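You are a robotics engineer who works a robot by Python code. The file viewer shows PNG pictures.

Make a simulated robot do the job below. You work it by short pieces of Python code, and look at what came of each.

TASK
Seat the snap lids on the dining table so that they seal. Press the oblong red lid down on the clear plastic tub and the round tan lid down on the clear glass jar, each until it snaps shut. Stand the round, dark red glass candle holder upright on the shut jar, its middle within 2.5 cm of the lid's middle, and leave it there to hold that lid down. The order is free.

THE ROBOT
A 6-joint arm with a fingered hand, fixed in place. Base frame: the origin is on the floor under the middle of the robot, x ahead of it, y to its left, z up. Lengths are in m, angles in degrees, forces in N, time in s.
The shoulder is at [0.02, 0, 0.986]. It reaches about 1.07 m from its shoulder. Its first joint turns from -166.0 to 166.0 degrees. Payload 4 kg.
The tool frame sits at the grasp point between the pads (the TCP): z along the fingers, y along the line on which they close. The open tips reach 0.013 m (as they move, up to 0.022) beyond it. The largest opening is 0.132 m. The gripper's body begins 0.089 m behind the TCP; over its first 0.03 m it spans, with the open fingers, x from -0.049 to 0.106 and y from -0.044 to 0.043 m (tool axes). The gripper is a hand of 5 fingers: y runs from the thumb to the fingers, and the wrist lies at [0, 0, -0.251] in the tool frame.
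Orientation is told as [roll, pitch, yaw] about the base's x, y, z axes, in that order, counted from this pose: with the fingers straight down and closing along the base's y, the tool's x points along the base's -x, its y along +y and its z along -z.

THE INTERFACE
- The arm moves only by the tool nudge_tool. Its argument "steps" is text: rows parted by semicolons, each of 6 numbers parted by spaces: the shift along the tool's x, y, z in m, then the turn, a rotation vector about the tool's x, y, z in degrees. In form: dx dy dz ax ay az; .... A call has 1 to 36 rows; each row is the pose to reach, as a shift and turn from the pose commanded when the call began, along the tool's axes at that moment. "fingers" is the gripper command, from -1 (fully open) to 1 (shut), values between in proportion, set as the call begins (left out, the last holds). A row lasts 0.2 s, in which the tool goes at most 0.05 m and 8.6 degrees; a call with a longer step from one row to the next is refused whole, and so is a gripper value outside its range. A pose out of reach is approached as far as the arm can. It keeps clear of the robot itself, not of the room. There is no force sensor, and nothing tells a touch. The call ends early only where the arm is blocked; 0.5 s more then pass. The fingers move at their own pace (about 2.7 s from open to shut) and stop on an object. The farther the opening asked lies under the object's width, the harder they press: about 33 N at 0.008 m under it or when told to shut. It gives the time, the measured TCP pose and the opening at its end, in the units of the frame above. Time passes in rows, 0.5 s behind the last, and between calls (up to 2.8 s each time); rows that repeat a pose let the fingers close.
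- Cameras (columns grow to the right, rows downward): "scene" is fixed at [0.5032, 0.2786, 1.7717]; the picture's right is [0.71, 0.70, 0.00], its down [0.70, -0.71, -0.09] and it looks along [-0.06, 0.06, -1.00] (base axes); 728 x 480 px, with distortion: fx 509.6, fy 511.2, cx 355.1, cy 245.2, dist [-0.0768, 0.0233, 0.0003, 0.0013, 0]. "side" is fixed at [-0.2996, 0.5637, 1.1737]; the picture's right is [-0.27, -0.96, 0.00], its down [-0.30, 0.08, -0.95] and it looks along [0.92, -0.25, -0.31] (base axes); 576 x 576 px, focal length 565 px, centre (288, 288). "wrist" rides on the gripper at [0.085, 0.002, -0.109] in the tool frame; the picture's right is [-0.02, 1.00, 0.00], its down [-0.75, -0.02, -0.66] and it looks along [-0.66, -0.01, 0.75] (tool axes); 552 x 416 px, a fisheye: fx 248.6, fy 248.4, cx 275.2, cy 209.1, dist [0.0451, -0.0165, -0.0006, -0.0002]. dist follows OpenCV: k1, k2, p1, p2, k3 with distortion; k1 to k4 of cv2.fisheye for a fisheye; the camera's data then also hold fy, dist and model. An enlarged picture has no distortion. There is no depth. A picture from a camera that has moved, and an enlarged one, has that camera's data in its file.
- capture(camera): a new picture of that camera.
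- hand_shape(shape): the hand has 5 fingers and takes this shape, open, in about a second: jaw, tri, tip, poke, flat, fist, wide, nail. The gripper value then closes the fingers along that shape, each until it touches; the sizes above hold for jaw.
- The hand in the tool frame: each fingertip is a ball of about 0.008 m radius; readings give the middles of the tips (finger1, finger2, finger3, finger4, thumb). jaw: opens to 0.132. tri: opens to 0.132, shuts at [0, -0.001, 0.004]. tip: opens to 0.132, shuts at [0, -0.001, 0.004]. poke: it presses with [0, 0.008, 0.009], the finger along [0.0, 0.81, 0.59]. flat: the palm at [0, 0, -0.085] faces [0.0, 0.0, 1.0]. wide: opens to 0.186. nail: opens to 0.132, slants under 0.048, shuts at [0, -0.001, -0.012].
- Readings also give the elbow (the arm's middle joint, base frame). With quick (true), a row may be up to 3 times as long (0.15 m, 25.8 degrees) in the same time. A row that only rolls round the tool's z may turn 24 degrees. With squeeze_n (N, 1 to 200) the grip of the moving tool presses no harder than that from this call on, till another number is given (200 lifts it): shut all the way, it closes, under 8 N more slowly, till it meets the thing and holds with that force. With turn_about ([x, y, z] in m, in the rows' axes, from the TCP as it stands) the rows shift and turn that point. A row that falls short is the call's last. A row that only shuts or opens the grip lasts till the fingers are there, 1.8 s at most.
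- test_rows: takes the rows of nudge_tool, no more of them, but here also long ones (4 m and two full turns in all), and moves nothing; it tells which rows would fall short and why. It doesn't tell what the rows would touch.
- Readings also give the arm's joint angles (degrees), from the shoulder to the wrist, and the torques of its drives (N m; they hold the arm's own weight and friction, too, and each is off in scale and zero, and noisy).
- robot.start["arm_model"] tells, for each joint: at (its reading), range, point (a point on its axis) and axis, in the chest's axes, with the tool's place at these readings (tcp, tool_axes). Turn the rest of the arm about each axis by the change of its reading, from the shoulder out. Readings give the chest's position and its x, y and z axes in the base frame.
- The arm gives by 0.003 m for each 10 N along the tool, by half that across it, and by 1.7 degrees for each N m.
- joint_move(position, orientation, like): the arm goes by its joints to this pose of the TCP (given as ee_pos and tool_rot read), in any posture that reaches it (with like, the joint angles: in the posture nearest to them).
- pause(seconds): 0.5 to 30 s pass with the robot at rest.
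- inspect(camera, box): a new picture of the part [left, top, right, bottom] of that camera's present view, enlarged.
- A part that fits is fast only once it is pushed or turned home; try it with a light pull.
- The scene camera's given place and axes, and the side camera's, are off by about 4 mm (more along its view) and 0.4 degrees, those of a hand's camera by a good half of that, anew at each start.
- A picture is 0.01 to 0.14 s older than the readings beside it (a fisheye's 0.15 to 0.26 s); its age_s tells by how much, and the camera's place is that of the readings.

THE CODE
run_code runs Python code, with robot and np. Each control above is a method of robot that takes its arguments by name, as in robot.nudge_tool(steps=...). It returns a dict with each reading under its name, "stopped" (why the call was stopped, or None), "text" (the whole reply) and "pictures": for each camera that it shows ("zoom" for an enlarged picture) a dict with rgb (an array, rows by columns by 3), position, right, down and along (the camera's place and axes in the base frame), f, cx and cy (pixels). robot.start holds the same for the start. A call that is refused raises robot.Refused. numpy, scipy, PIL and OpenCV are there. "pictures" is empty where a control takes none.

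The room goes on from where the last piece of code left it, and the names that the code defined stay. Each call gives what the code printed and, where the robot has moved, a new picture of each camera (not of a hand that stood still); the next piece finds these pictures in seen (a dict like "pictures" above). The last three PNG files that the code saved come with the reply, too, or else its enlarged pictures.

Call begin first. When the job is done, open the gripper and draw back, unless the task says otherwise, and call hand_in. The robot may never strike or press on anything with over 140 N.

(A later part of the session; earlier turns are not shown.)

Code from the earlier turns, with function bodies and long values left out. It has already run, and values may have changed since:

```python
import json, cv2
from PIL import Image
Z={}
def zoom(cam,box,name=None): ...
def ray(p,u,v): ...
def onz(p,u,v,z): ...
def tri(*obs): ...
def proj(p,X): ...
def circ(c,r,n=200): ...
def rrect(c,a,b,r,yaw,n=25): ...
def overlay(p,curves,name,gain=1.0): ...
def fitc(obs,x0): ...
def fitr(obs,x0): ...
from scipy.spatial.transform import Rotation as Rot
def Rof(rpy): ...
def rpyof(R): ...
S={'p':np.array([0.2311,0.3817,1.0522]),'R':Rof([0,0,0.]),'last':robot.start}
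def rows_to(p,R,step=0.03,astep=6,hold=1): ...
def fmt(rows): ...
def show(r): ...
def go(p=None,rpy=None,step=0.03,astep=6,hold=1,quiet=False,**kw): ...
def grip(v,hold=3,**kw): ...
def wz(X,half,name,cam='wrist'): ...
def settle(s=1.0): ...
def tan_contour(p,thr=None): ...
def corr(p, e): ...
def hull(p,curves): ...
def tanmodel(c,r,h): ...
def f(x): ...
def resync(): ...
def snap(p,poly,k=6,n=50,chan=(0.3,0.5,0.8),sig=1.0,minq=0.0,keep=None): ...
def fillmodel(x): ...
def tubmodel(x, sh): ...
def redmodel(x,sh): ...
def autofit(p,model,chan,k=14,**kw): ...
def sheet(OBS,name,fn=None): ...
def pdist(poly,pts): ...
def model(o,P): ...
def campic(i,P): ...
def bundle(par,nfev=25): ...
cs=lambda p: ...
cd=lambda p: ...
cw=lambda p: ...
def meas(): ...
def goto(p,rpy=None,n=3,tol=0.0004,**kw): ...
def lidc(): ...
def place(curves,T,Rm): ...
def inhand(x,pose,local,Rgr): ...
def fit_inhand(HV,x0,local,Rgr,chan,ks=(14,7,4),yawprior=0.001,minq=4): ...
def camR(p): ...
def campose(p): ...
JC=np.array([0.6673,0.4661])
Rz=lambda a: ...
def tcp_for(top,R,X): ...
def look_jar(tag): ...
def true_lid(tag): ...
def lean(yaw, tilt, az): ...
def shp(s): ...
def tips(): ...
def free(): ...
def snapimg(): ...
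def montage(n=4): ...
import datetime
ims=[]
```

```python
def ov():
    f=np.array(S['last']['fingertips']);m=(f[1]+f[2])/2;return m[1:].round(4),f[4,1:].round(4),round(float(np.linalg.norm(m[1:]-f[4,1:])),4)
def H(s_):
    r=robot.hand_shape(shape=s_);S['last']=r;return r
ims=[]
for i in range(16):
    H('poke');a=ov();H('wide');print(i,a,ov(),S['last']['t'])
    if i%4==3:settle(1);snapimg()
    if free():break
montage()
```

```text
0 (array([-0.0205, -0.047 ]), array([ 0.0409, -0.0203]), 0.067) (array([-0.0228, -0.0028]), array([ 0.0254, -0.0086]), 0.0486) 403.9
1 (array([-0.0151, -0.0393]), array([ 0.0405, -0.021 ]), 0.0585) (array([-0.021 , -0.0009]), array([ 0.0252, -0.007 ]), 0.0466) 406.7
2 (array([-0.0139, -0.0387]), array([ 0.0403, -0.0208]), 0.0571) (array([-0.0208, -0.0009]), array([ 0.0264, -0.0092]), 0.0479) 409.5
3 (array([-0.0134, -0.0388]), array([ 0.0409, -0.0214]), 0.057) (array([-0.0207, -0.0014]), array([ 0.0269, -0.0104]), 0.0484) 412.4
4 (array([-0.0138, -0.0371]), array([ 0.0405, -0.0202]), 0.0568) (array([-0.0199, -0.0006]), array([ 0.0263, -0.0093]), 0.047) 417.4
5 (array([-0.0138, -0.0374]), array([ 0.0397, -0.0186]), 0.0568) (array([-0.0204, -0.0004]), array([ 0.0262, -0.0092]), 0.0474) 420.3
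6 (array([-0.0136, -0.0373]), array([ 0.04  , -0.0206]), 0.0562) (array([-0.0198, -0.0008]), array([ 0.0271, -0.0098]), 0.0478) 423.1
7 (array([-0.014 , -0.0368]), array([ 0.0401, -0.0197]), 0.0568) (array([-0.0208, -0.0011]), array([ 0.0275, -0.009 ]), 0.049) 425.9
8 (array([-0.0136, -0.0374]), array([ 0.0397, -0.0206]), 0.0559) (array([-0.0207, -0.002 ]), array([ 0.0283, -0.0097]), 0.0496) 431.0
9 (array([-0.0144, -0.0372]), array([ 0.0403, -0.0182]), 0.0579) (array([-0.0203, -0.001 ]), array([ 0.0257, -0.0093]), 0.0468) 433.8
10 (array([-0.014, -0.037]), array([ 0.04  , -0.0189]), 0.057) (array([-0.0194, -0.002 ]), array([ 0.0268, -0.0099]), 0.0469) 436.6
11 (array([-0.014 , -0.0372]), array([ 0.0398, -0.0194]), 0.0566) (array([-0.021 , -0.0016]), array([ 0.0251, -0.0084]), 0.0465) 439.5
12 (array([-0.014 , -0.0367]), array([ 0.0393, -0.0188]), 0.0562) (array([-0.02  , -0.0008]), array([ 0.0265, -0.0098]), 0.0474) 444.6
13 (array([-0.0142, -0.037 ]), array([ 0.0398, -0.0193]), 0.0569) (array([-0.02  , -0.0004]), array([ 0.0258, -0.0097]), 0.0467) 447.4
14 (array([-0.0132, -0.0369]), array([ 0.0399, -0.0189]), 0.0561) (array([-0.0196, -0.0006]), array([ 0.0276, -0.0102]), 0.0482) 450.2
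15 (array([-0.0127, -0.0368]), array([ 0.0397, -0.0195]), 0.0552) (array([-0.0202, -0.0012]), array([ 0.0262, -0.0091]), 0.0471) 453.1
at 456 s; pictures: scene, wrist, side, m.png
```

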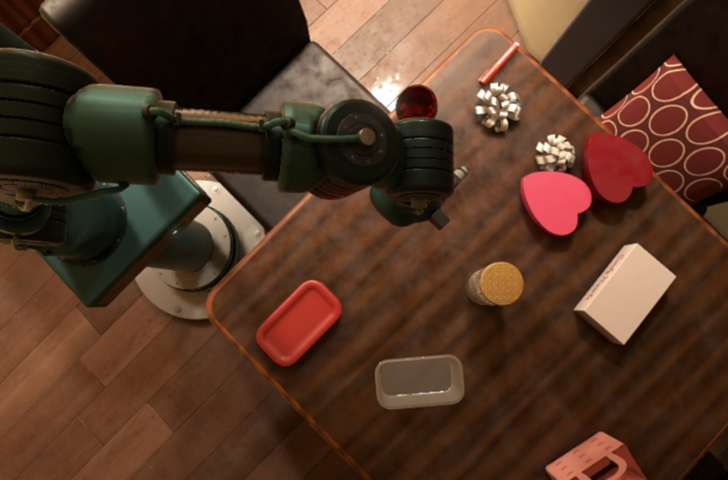

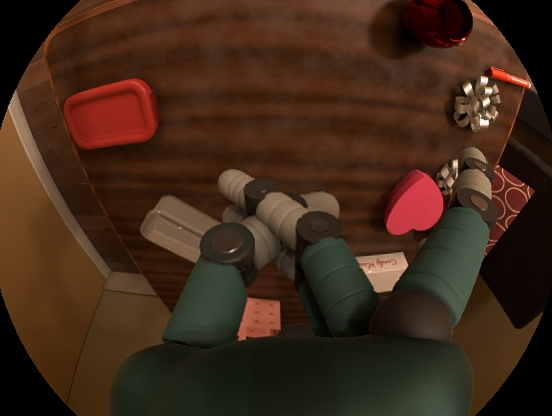

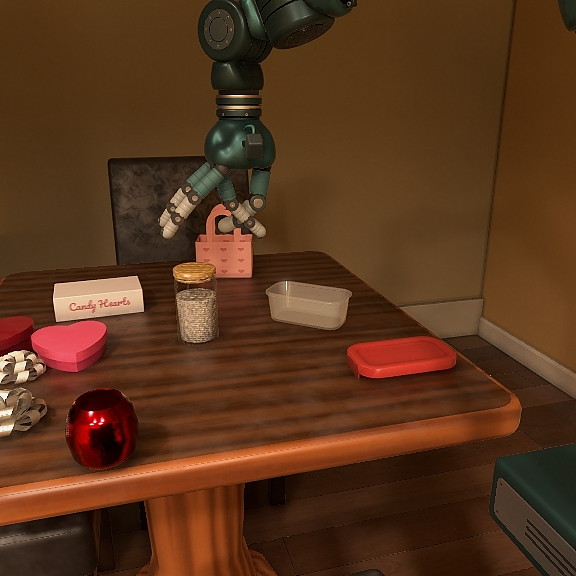

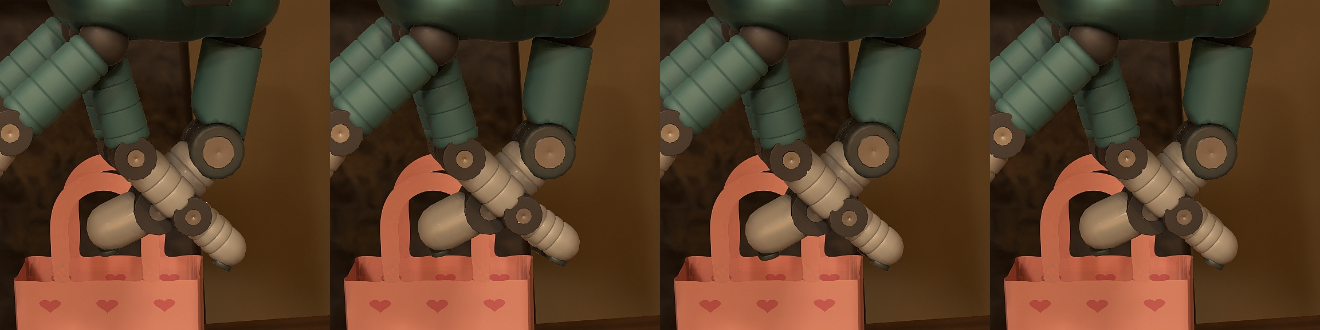

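```python
ims=[]
def G(v,n=12,**kw):
    r=robot.nudge_tool(steps=fmt([np.zeros(6)]*n),fingers=v,**kw);S['last']=r;return r
def rep(tag):
    f=np.array(S['last']['fingertips']);print(tag,ov(),'f1',f[0,1:],'w',S['last']['width'],S['last']['t'])
for s_ in['flat','nail','tip','poke']:
    H(s_);settle(1);rep(s_);snapimg()
    if free():break
    G(1,3);rep(s_+' shut');snapimg()
    G(-1,3);rep(s_+' open');snapimg()
    if free():break
montage(6)
```

```text
flat (array([-0.0151,  0.0046]), array([ 0.0256, -0.0021]), 0.0413) f1 [0.0093 0.0142] w 0.0003 459.5
flat shut (array([-0.0151,  0.0046]), array([ 0.0256, -0.0021]), 0.0413) f1 [0.0093 0.0142] w 0.0003 460.3
flat open (array([-0.0151,  0.0046]), array([ 0.0256, -0.0021]), 0.0413) f1 [0.0093 0.0142] w 0.0003 465.9
nail (array([-0.0232, -0.0036]), array([ 0.0189, -0.0017]), 0.0422) f1 [ 0.1036 -0.0121] w 0.028 468.1
nail shut (array([-0.026 , -0.0261]), array([ 0.0247, -0.0313]), 0.0509) f1 [ 0.1036 -0.0121] w 0.0001 475.0
nail open (array([-0.01  ,  0.0034]), array([ 0.0245, -0.0064]), 0.0359) f1 [ 0.1036 -0.0121] w 0.0722 482.1
tip (array([-0.0099,  0.0044]), array([ 0.0254, -0.0058]), 0.0367) f1 [ 0.1036 -0.0121] w 0.0 485.6
tip shut (array([-0.0206, -0.0068]), array([ 0.027 , -0.0177]), 0.0488) f1 [ 0.1036 -0.0121] w 0.0 492.5
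tip open (array([-0.0068,  0.0052]), array([ 0.0241, -0.0069]), 0.0332) f1 [ 0.1036 -0.0121] w 0.0 499.8
poke (array([-0.0018, -0.0301]), array([ 0.0425, -0.0303]), 0.0443) f1 [ 0.0105 -0.0326] w 0.0 503.7
poke shut (array([-0.0015, -0.0304]), array([ 0.0425, -0.0303]), 0.044) f1 [ 0.0105 -0.0326] w 0.0 504.8
poke open (array([-0.0015, -0.0304]), array([ 0.0425, -0.0303]), 0.044) f1 [ 0.0105 -0.0326] w 0.0 510.4
at 510 s; pictures: scene, wrist, side, m.png
```

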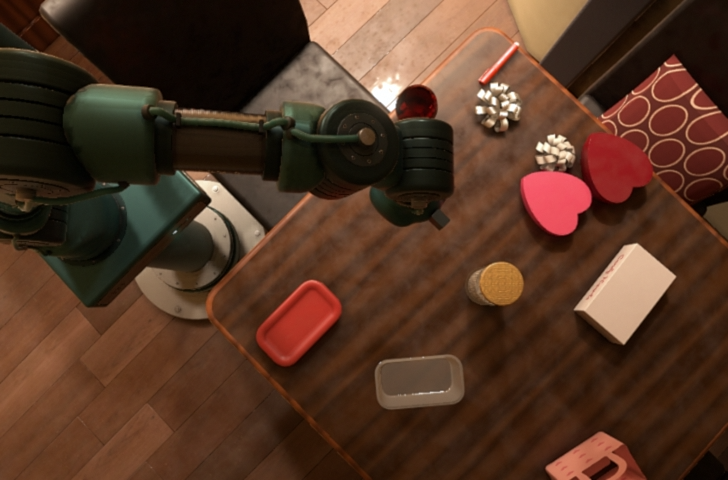

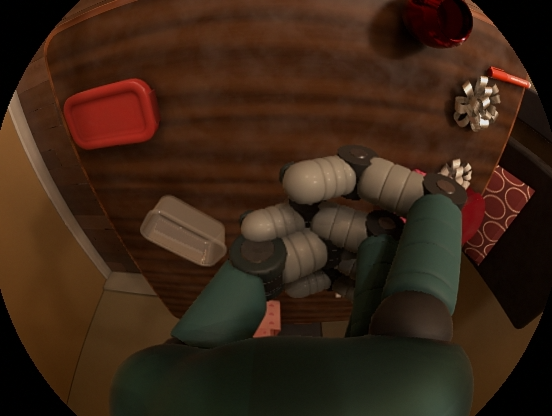

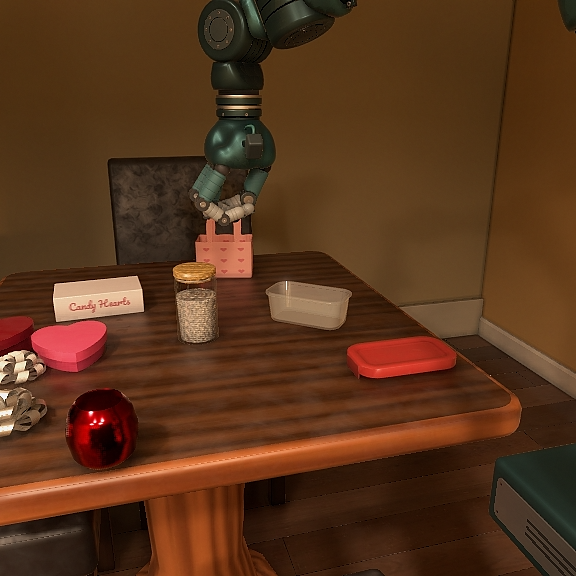

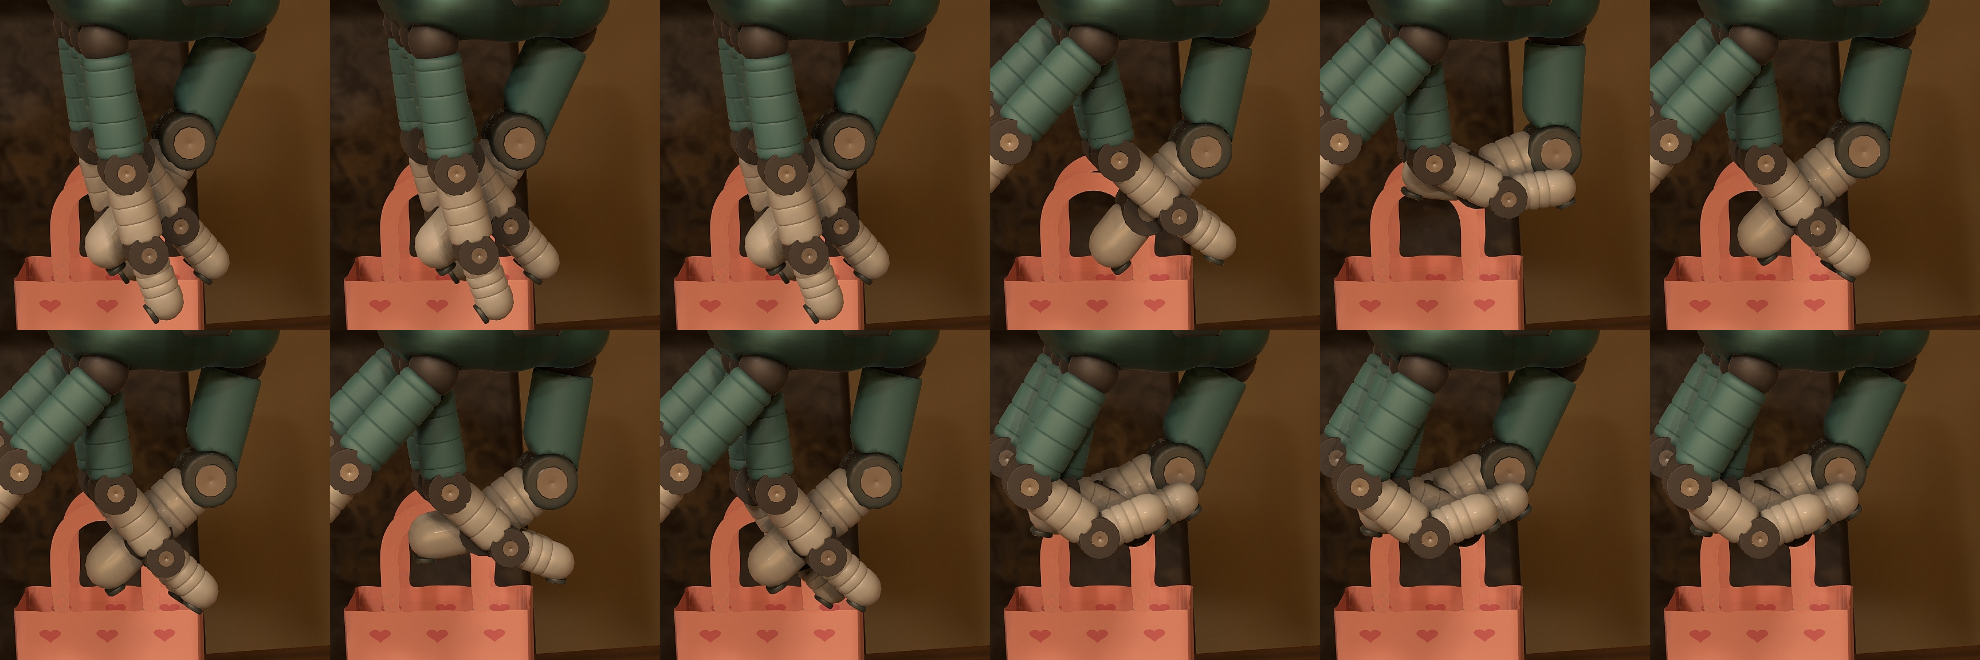

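```python
ims=[]
H('nail');settle(1);rep('nail')
for i in range(8):
    G(1,3);rep('shut');snapimg()
    G(-1,3);rep('open');snapimg()
    if free():break
montage(6)
```

```text
nail (array([0.0078, 0.0092]), array([ 0.0274, -0.0135]), 0.03) f1 [ 0.1014 -0.012 ] w 0.0415 512.6
shut (array([-0.0114, -0.0172]), array([ 0.016 , -0.0252]), 0.0286) f1 [ 0.1014 -0.012 ] w 0.0 518.5
open (array([0.0052, 0.0083]), array([ 0.0235, -0.0121]), 0.0274) f1 [ 0.1014 -0.012 ] w 0.0281 525.8
shut (array([-0.0092, -0.0146]), array([ 0.0137, -0.0223]), 0.0242) f1 [ 0.1014 -0.012 ] w 0.0 532.7
open (array([0.003 , 0.0054]), array([ 0.0181, -0.0077]), 0.02) f1 [ 0.1014 -0.012 ] w 0.0275 540.0
shut (array([-0.0027, -0.0149]), array([ 0.0075, -0.0204]), 0.0116) f1 [ 0.1014 -0.012 ] w 0.0 543.0
open (array([0.0016, 0.0033]), array([ 0.0112, -0.004 ]), 0.0121) f1 [ 0.1014 -0.012 ] w 0.0281 549.8
shut (array([-0.0008, -0.0142]), array([ 0.003 , -0.0183]), 0.0056) f1 [ 0.1014 -0.012 ] w 0.0 552.8
open (array([0.0738, 0.0058]), array([-0.0748,  0.0028]), 0.1486) f1 [ 0.1014 -0.012 ] w 0.1309 555.5
at 555 s; pictures: scene, wrist, side, m.png
```

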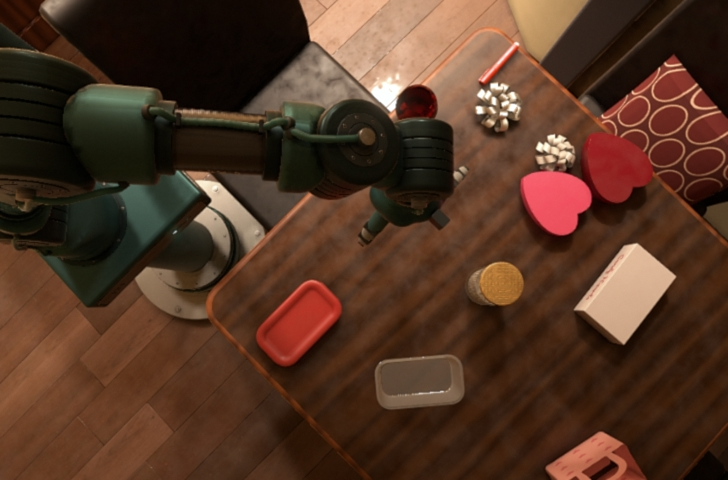

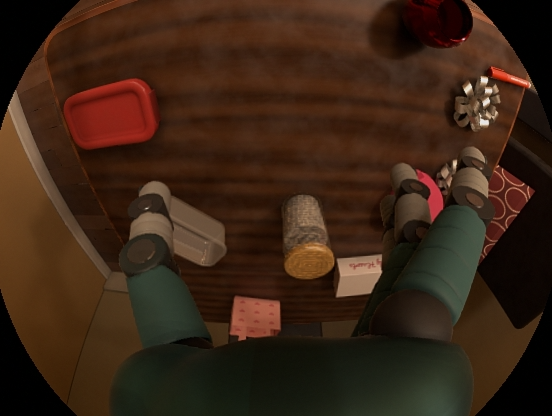

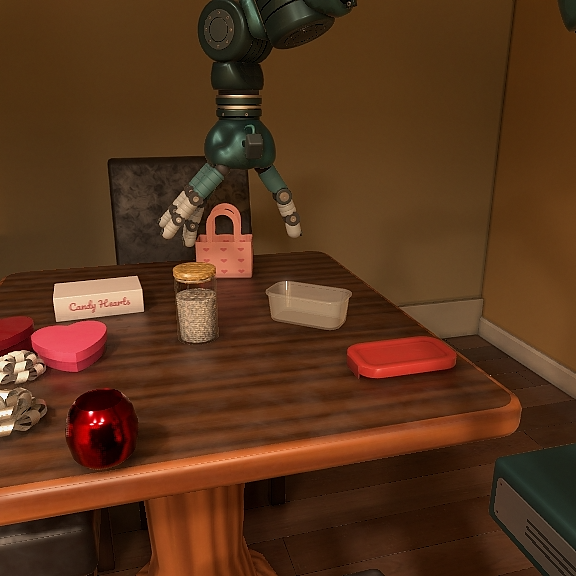

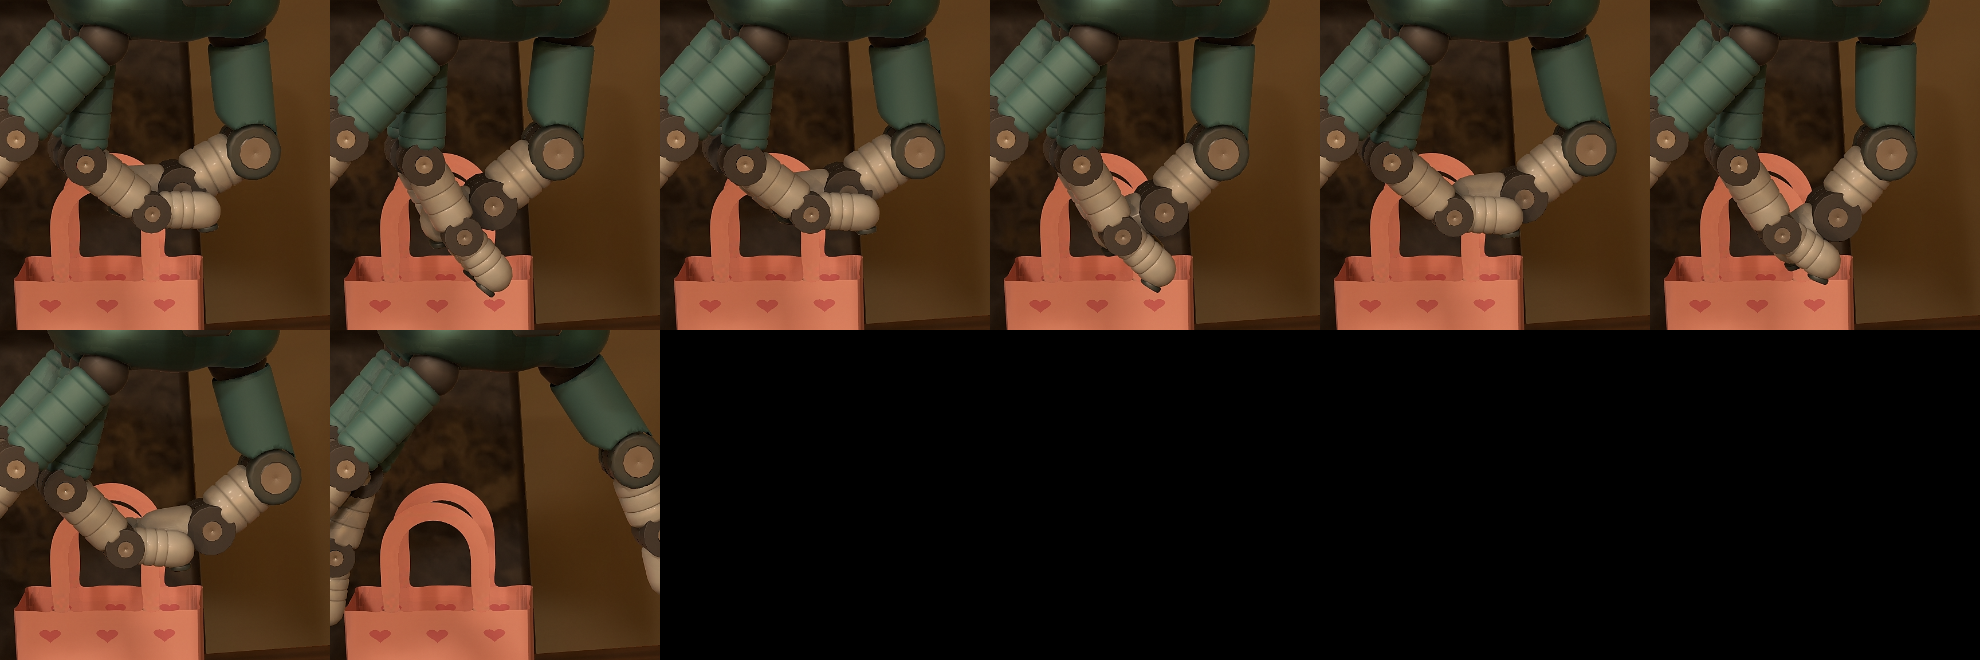

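```python
H('tri');grip(0.55,hold=3)
RP=Rof([0,-5,35.7])
go([0.58,0.42,0.96],RP)
LT=0.8945
PP=np.array([JC[0],JC[1],LT])-RP@np.array([0,-0.001,0.013])
d_,rv_,n_=rows_to(PP+[0,0,.02],RP);print(robot.test_rows(steps=fmt([np.r_[d_,rv_]]))['text'])
go(PP+[0,0,.02],RP,step=0.02)
go(PP+[0,0,.004],RP,step=0.005);settle()
print(S['last']['joint torques'],S['last']['fingertips'])
p=wz(np.r_[JC,0.89],80,'a')
p=zoom('side',[150,230,246,326],'J1')
```

```text
grip 0.55 w 0.0297 [[0.0345, 0.1025, -0.012], [0.0121, 0.0232, 0.0042], [-0.0117, 0.0228, 0.0052], [-0.0351, 0.1007, -0.0111], [0.0002, -0.024, 0.0025]] None
t 561.9 pos [0.5825, 0.4199, 0.9615] rot [0.1, -4.9, 35.3] w 0.0298 err [ 2.5 -0.1  1.5] stop None
every row is in reach
fingertips at the last pose, as now bent (base frame): [[0.579, 0.529, 0.938], [0.645, 0.478, 0.923], [0.665, 0.492, 0.925], [0.636, 0.569, 0.944], [0.682, 0.447, 0.926]]
t 563.6 pos [0.6679, 0.4669, 0.9296] rot [0.2, -4.8, 35.4] w 0.0298 err [2.1 0.6 2.1] stop None
t 564.7 pos [0.6675, 0.4651, 0.9117] rot [0.2, -4.8, 35.4] w 0.0298 err [ 1.7 -1.2  0.2] stop None
[0.4, -36.12, 0.93, -9.52, 0.02, -0.07, 0.13] [[0.0345, 0.1025, -0.012], [0.0121, 0.0232, 0.0042], [-0.0117, 0.0228, 0.0052], [-0.0351, 0.1018, -0.0127], [0.0002, -0.024, 0.0025]]
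at 566 s; pictures: scene, wrist, side, a.png, J1.png
```

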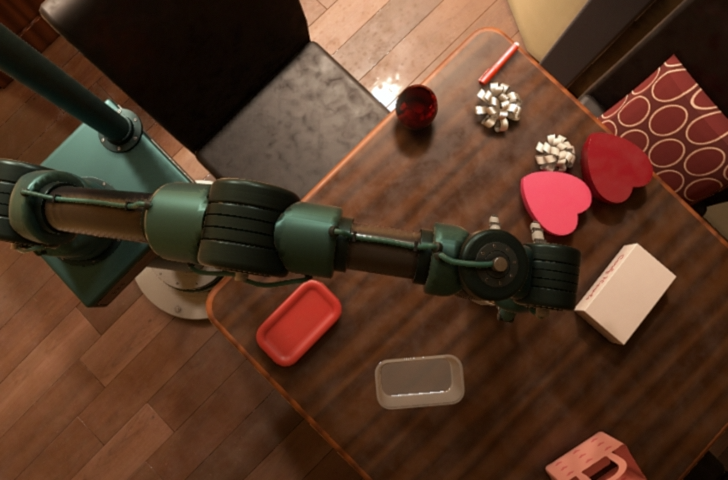

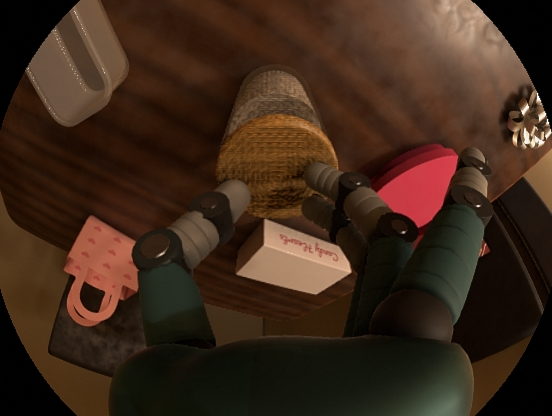

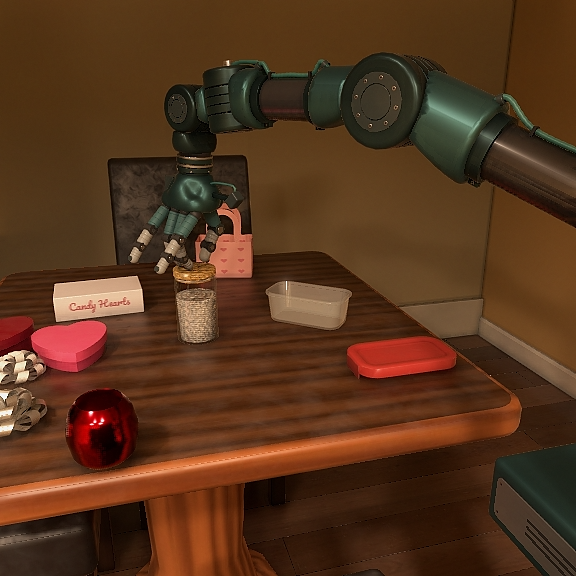

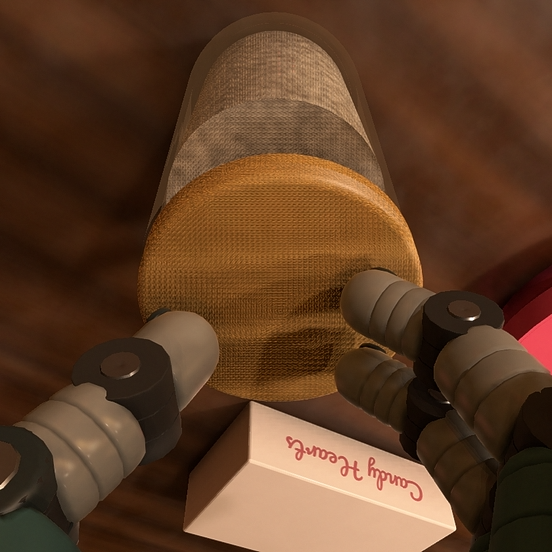

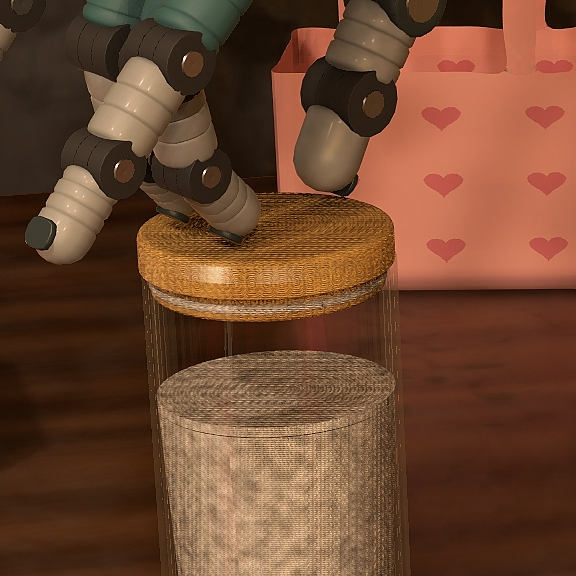

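```python
def shift(ref,im,box):
    x0,y0,x1,y1=box
    A=cv2.GaussianBlur(ref.astype(np.float32),(0,0),1.5);B=cv2.GaussianBlur(im.astype(np.float32),(0,0),1.5)
    m=25
    c=cv2.matchTemplate(B[y0-m:y1+m,x0-m:x1+m],A[y0:y1,x0:x1],cv2.TM_CCOEFF_NORMED)
    j,i=np.unravel_index(c.argmax(),c.shape)
    def sub(a,b,c_):
        d=a-2*b+c_;return 0 if d==0 else 0.5*(a-c_)/d
    dx=i-m+(sub(*c[j,i-1:i+2]) if 0<i<2*m else 0);dy=j-m+(sub(*c[j-1:j+2,i]) if 0<j<2*m else 0)
    return round(float(dx),1),round(float(dy),1),round(float(c.max()),2)
tau0=S['last']['joint torques'][1]
def jar_state():
    p=zoom('side',[150,230,246,326])
    return p,shift(Z['J0']['rgb'],p['rgb'],(170,270,390,335)),shift(Z['J0']['rgb'],p['rgb'],(150,350,410,450))
def press_step(dz,state,arm):
    r=go(S['p']+[0,0,-dz],step=0.001,quiet=True,hold=2)
    F=(r['joint torques'][1]-tau0)/arm
    p,a,b=state()
    f=np.array(r['fingertips'])
    print('cmd z %.4f meas %.4f F~%.0f N'%(S['p'][2],r['ee_pos'][2],F),'lid px',a,'body px',b,'tips',f[1,1:],f[2,1:],f[4,1:],r['stopped'])
    return F,p,r
for i in range(7):
    F,p,r=press_step(0.002,jar_state,0.798)
    if F>28 or r['stopped']:break
Image.fromarray(p['rgb']).save('a.png')
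```

```text
cmd z 0.9095 meas 0.9109 F~-0 N lid px (-0.4, 0.1, 0.98) body px (-0.0, 0.1, 0.98) tips [0.0232 0.0042] [0.0228 0.0052] [-0.024   0.0025] None
cmd z 0.9075 meas 0.9101 F~2 N lid px (-0.4, 0.1, 0.98) body px (-0.0, 0.1, 0.98) tips [0.0232 0.0042] [0.0228 0.0052] [-0.024   0.0025] None
cmd z 0.9055 meas 0.9098 F~6 N lid px (-0.4, 0.2, 0.98) body px (0.0, 0.1, 0.98) tips [0.0232 0.0042] [0.0228 0.0052] [-0.024   0.0025] None
cmd z 0.9035 meas 0.9102 F~9 N lid px (-0.2, 0.4, 0.97) body px (0.2, 0.2, 0.97) tips [0.0232 0.0042] [0.0228 0.0052] [-0.024   0.0025] None
cmd z 0.9015 meas 0.9094 F~11 N lid px (0.0, 0.4, 0.97) body px (0.4, 0.2, 0.97) tips [0.0232 0.0042] [0.0228 0.0052] [-0.024   0.0025] None
cmd z 0.8995 meas 0.9093 F~16 N lid px (0.3, 0.2, 0.97) body px (0.5, 0.1, 0.97) tips [0.0223 0.0052] [0.0228 0.0052] [-0.0251  0.0029] None
cmd z 0.8975 meas 0.9094 F~20 N lid px (0.3, 0.1, 0.98) body px (0.5, 0.1, 0.97) tips [0.0223 0.0052] [0.0228 0.0052] [-0.0251  0.0029] None
at 574 s; pictures: scene, wrist, side, a.png
```

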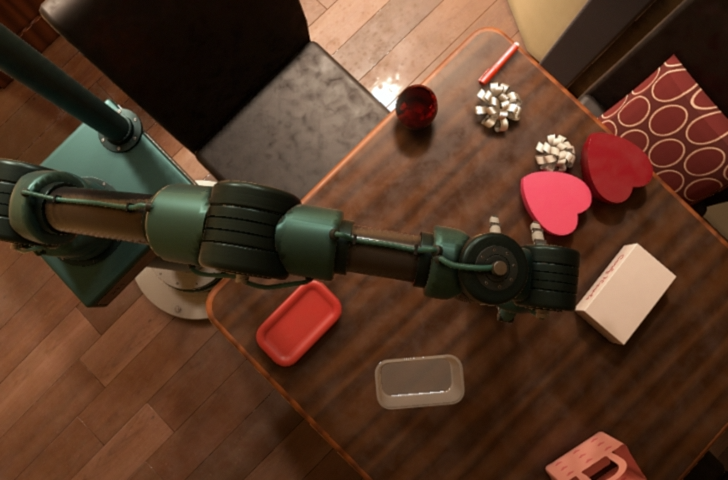

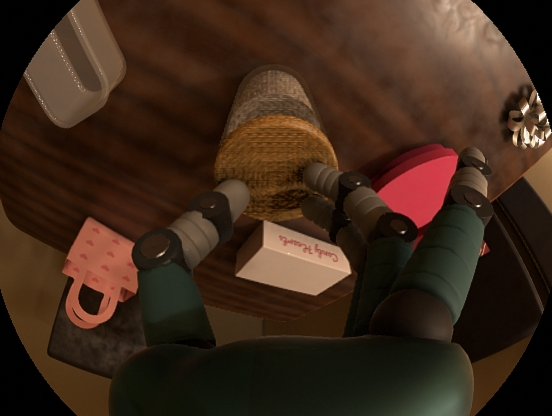

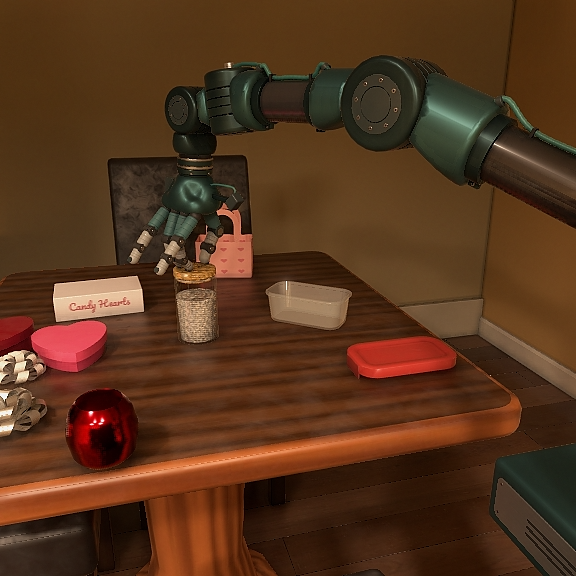

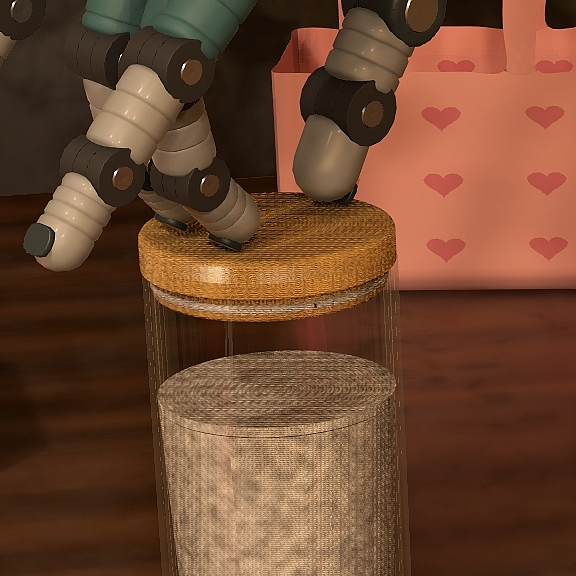

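```python
print(S['last']['joint torques'])
for i in range(7):
    F,p,r=press_step(0.002,jar_state,0.798)
    a=jar_state()[1]
    if F>46 or r['stopped'] or a[1]>2.5:break
print(S['last']['text'])
Image.fromarray(p['rgb']).save('a.png')
```

```text
[2.14, -20.0, 0.94, -1.59, 0.27, 0.14, 0.13]
cmd z 0.8955 meas 0.9094 F~22 N lid px (0.3, 0.1, 0.98) body px (0.6, 0.0, 0.97) tips [0.0233 0.0049] [0.0228 0.0052] [-0.0251  0.0029] None
cmd z 0.8935 meas 0.9094 F~26 N lid px (0.4, 0.1, 0.98) body px (0.7, 0.0, 0.97) tips [0.0233 0.0049] [0.0228 0.0052] [-0.0251  0.0029] None
cmd z 0.8915 meas 0.9096 F~29 N lid px (0.9, 0.3, 0.97) body px (1.0, 0.1, 0.97) tips [0.0214 0.0055] [0.0228 0.0052] [-0.0251  0.0029] None
cmd z 0.8895 meas 0.9092 F~32 N lid px (0.8, 0.3, 0.97) body px (1.1, 0.2, 0.97) tips [0.0214 0.0055] [0.0228 0.0052] [-0.0251  0.0029] None
cmd z 0.8875 meas 0.9094 F~37 N lid px (0.8, 0.3, 0.98) body px (1.1, 0.2, 0.97) tips [0.0214 0.0055] [0.0228 0.0052] [-0.0251  0.0029] None
cmd z 0.8855 meas 0.9088 F~41 N lid px (0.6, 0.2, 0.98) body px (0.9, 0.1, 0.97) tips [0.0232 0.0048] [0.0228 0.0052] [-0.0246  0.0024] None
cmd z 0.8835 meas 0.9093 F~44 N lid px (0.8, 0.3, 0.98) body px (1.1, 0.2, 0.97) tips [0.0232 0.0048] [0.0228 0.0052] [-0.025   0.0031] None
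t: 582.0
ee_pos: [0.6677, 0.4661, 0.9093]
tool_rot: [0.6, -5.0, 35.2]
width: 0.0294
shape: tri
fingertips: [[0.0345, 0.1025, -0.012], [0.0116, 0.0232, 0.0048], [-0.0117, 0.0228, 0.0052], [-0.0351, 0.1018, -0.0127], [-0.0001, -0.025, 0.0031]]
joint angles: [-35.3, 60.8, 0.0, 37.6, -2.5, 76.6, -87.6]
joint torques: [1.16, -1.39, 1.08, 7.74, 0.32, 0.84, 0.06]
elbow: [0.3619, 0.2418, 1.1738]
joints allow a turn about the tool's z of: [260.0, -80.0]
chest position: [-0.0002, 0.0005, 0.9851]
chest axes: [[1.0, 0.0, 0.0006], [0.0, 1.0, 0.0004], [-0.0006, -0.0004, 1.0]]
at 582 s; pictures: scene, wrist, side, a.png
```

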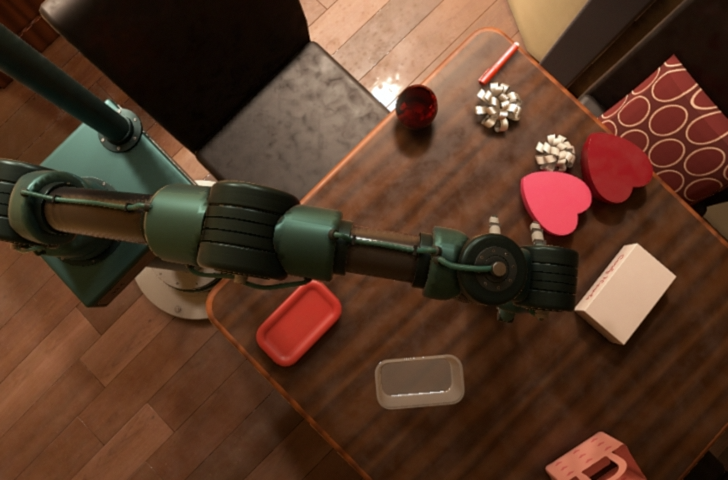

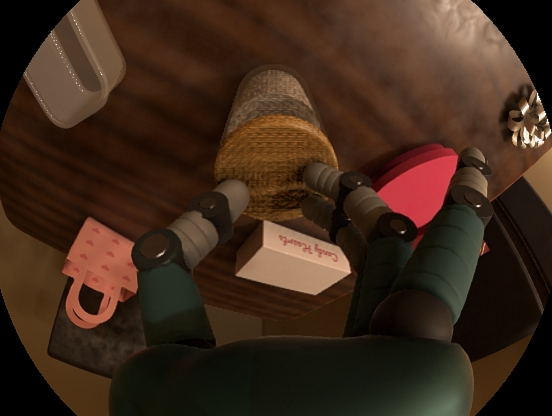

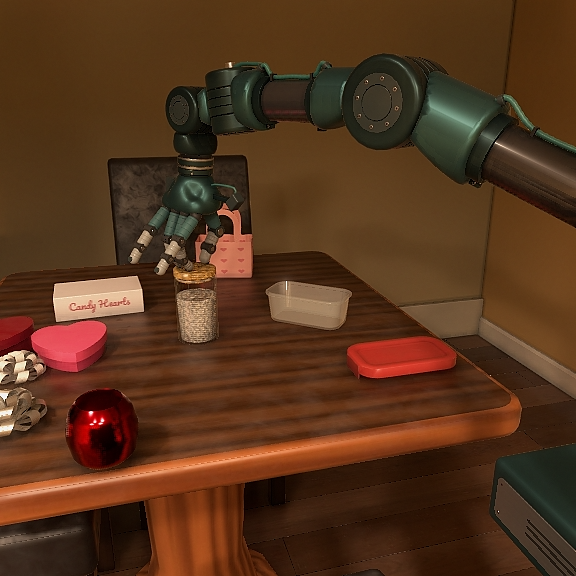

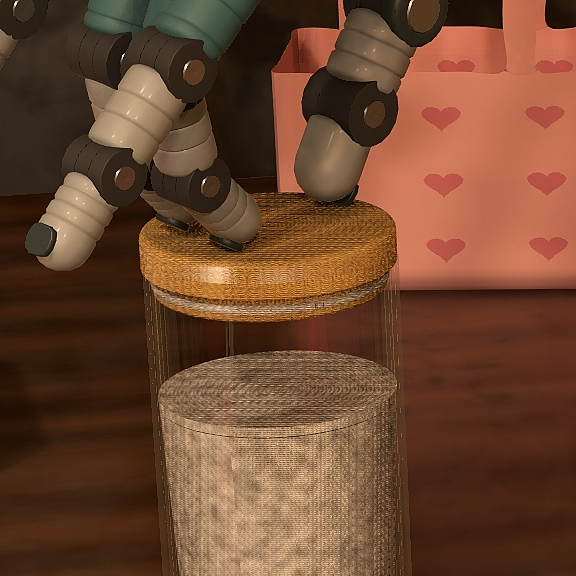

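```python
settle(1)
go([S['p'][0],S['p'][1],0.915],step=0.004)
go([S['p'][0]-0.01,S['p'][1]-0.007,0.94],step=0.01)
go([0.56,0.40,0.97],[0,-10,10]);settle()
p,a,b=jar_state();print(a,b);Z['J2']=p
im=cv2.resize(np.clip(p['rgb'][170:380,110:430]*1.6,0,255).astype(np.uint8),None,fx=3,fy=3,interpolation=cv2.INTER_CUBIC)
Image.fromarray(im).save('a.png')
p=zoom('scene',[452,245,532,325],'s_jar4')
```

```text
t 585.2 pos [0.6673, 0.4656, 0.9164] rot [0.1, -4.8, 35.3] w 0.0304 err [ 1.5 -0.7  1.4] stop None
t 586.2 pos [0.657, 0.4578, 0.9422] rot [0.1, -4.9, 35.4] w 0.0294 err [ 1.2 -1.5  2.2] stop None
t 587.7 pos [0.5596, 0.398, 0.9732] rot [0.0, -10.0, 9.9] w 0.0293 err [-0.4 -2.   3.2] stop None
(-0.7, -0.8, 1.0) (-2.2, 0.7, 0.99)
at 589 s; pictures: scene, wrist, side, a.png, s_jar4.png
```

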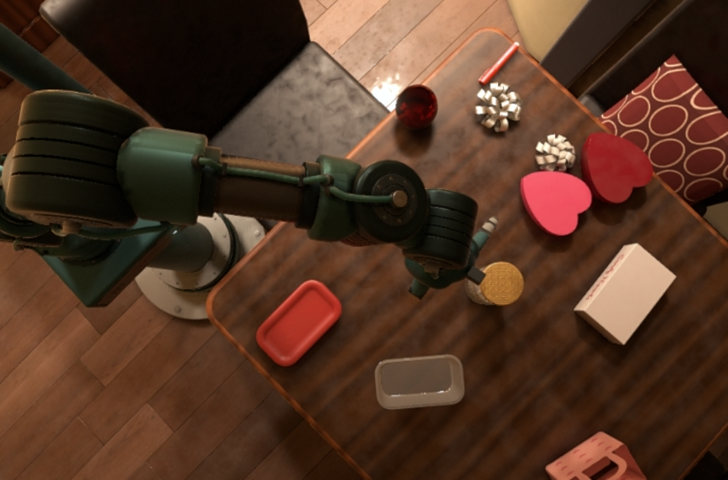

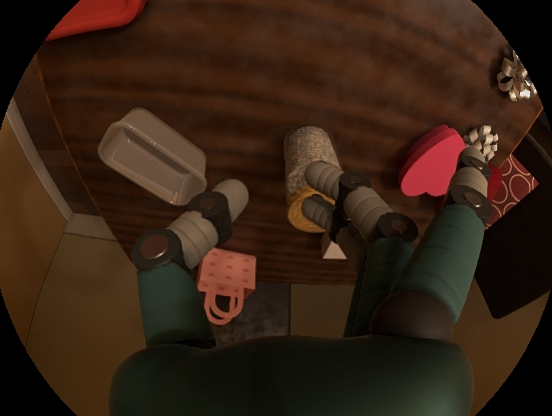

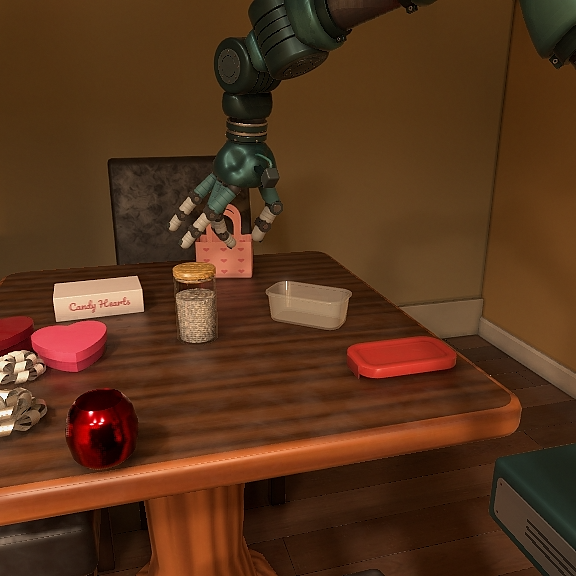

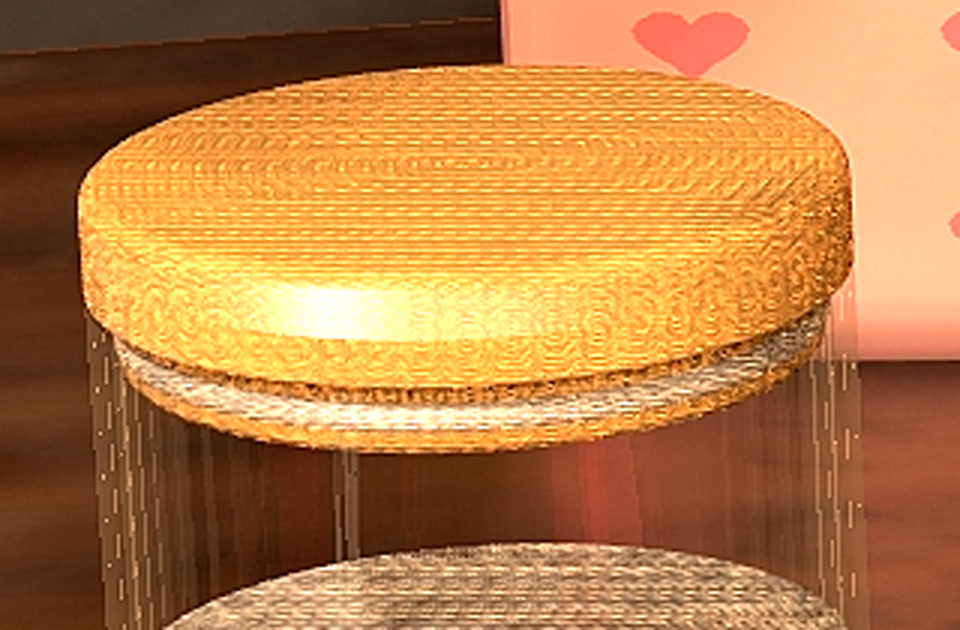

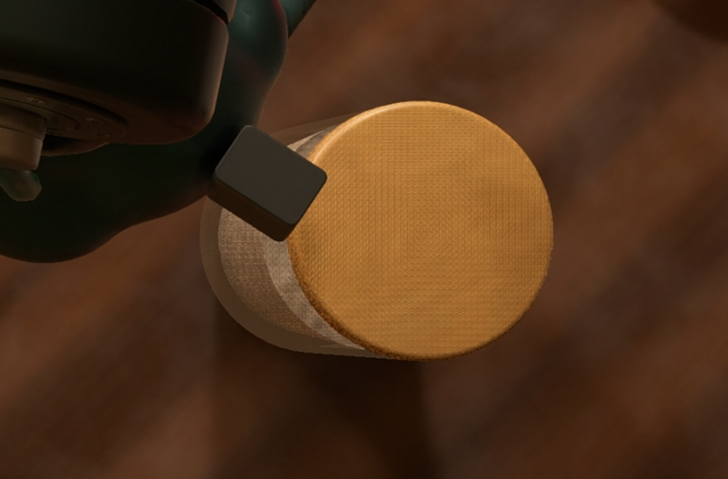

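```python
grip(-0.55,hold=3)
RT=Rof([0,-4,35.7])@Rot.from_euler('x',-1.2,degrees=True).as_matrix()
ft=np.array([[.012,.042,.005],[-.012,.042,.005],[0,-.047,.003]]);print((ft@RT.T)[:,2])
JC=np.array([0.6671,0.4664])
PT_=np.r_[JC,0.8955]+0.001*RT[:,1]-np.array([0.0016,-0.0007,0.0008])
go(PT_+[-0.01,-0.007,0.035],RT,step=0.02)
go(PT_+[0,0,0.02],RT,step=0.01)
go(PT_,RT,step=0.005);settle()
print(campose(robot.capture(camera='wrist')['pictures']['wrist'])[0], meas()[0], S['last']['joint torques'])
p,a,b=jar_state();print(a,b);Image.fromarray(p['rgb']).save('a.png')
p=wz(np.r_[JC,0.89],90,'b')
```

```text
grip -0.55 w 0.1022 [[0.0345, 0.1025, -0.012], [0.0116, 0.0588, 0.0061], [-0.0117, 0.0574, 0.0057], [-0.0351, 0.1018, -0.0127], [0.0006, -0.061, 0.0035]] None
[-0.0049 -0.0033 -0.004 ]
t 592.7 pos [0.6567, 0.4607, 0.9296] rot [1.3, -3.9, 35.6] w 0.1022 err [ 1.8 -0.2 -0.1] stop None
t 593.6 pos [0.668, 0.4677, 0.9151] rot [1.4, -3.9, 35.5] w 0.1022 err [ 3.1 -0.2  0.4] stop None
t 595.0 pos [0.6672, 0.4695, 0.8957] rot [1.4, -3.9, 35.4] w 0.1022 err [2.3 1.6 1. ] stop None
[0.668  0.4669 0.8952] [0.6673 0.4691 0.8955] [0.23, -36.4, 0.98, -9.5, -0.02, -0.06, 0.14]
(5.0, -0.6, 0.89) (-2.3, 0.8, 0.95)
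at 596 s; pictures: scene, wrist, side, a.png, b.png
```

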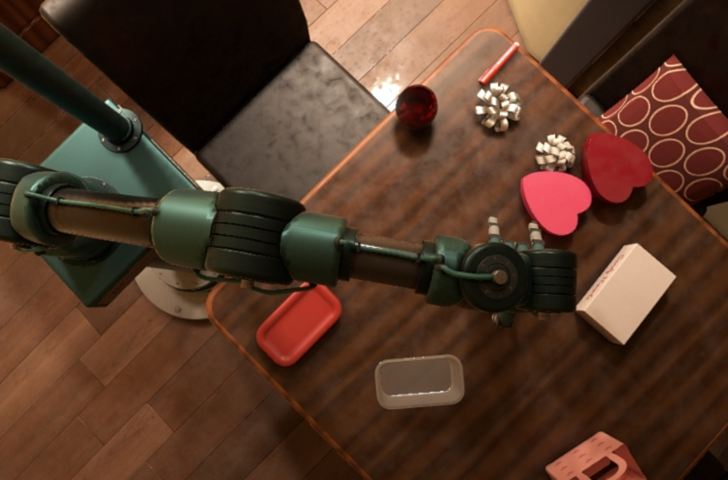

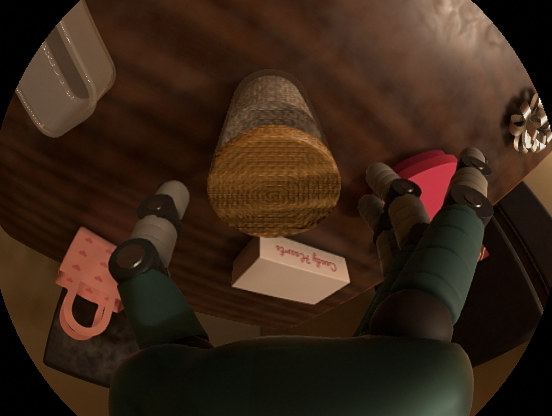

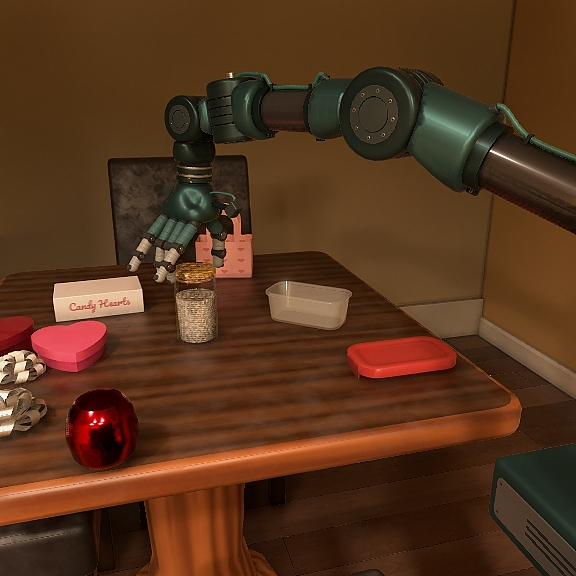

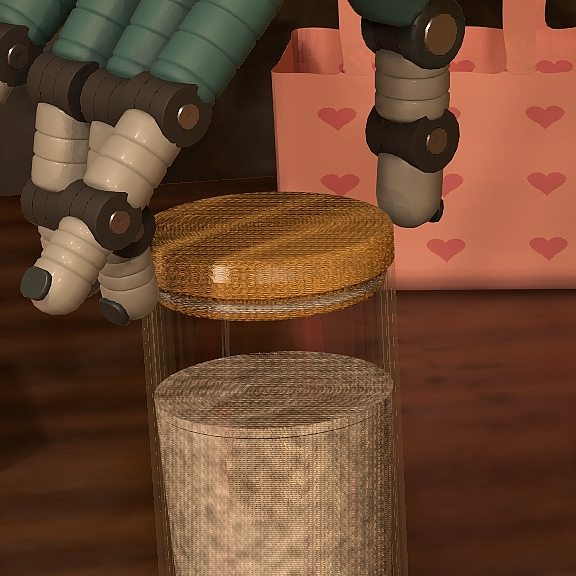

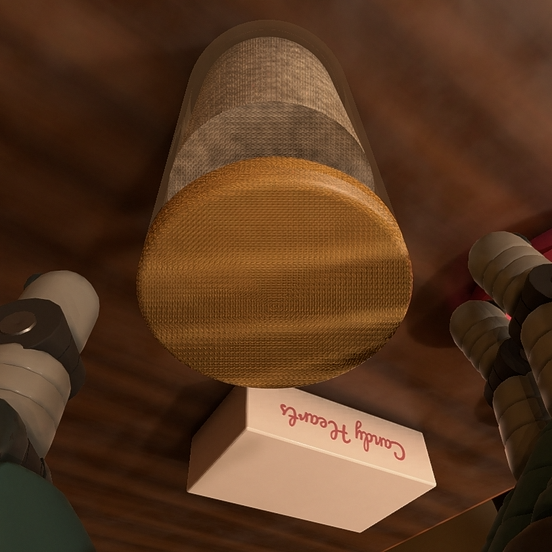

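```python
go(S['p']+[-0.001,-0.0007,0],step=0.002)
grip(-0.25,hold=3,squeeze_n=12)
grip(0.3,hold=8,squeeze_n=12);settle(0.5)
p,a,b=jar_state();print(a,b,S['last']['joint torques']);Image.fromarray(p['rgb']).save('a.png')
ref=p['rgb'];tau0=S['last']['joint torques'][1]
for i in range(4):
    r=go(S['p']+[0,0,0.0015],step=0.001,quiet=True,hold=3)
    p=zoom('side',[150,230,246,326])
    print('cmd',S['p'][2].round(4),'meas',r['ee_pos'][2],'pull N',round((tau0-r['joint torques'][1])/.798,1),'lid',shift(ref,p['rgb'],(250,240,390,325)),'body',shift(ref,p['rgb'],(150,350,410,450)),r['width'])
Image.fromarray(p['rgb']).save('b.png')
```

```text
t 596.6 pos [0.6654, 0.4668, 0.8964] rot [1.5, -4.0, 35.5] w 0.1022 err [ 1.5 -0.4  1.7] stop None
grip -0.25 w 0.0829 [[0.0356, 0.099, -0.0089], [0.0117, 0.0485, 0.0052], [-0.0116, 0.0496, 0.0055], [-0.0346, 0.1031, -0.0131], [-0.0004, -0.0515, 0.0028]] None
grip 0.3 w 0.0673 [[0.0358, 0.0788, 0.0027], [0.0122, 0.0396, 0.005], [-0.0117, 0.0391, 0.005], [-0.0352, 0.0836, 0.0017], [0.0, -0.0459, 0.0031]] None
(9.9, -0.8, 0.79) (-2.1, 0.7, 0.96) [0.84, -36.96, 0.96, -9.51, 0.11, 0.08, 0.15]
cmd 0.8962 meas 0.897 pull N -1.0 lid (1.3, -6.5, 0.97) body (-0.1, -0.1, 0.99) 0.0673
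cmd 0.8977 meas 0.8992 pull N -0.6 lid (3.0, -11.8, 0.95) body (-0.1, -0.1, 0.98) 0.0673
cmd 0.8992 meas 0.9016 pull N -0.5 lid (-0.1, -17.1, 0.94) body (-0.1, -0.1, 0.97) 0.0673
cmd 0.9007 meas 0.9023 pull N -0.6 lid (-0.2, -23.6, 0.9) body (-0.1, -0.1, 0.96) 0.0673
at 606 s; pictures: scene, wrist, side, a.png, b.png
```

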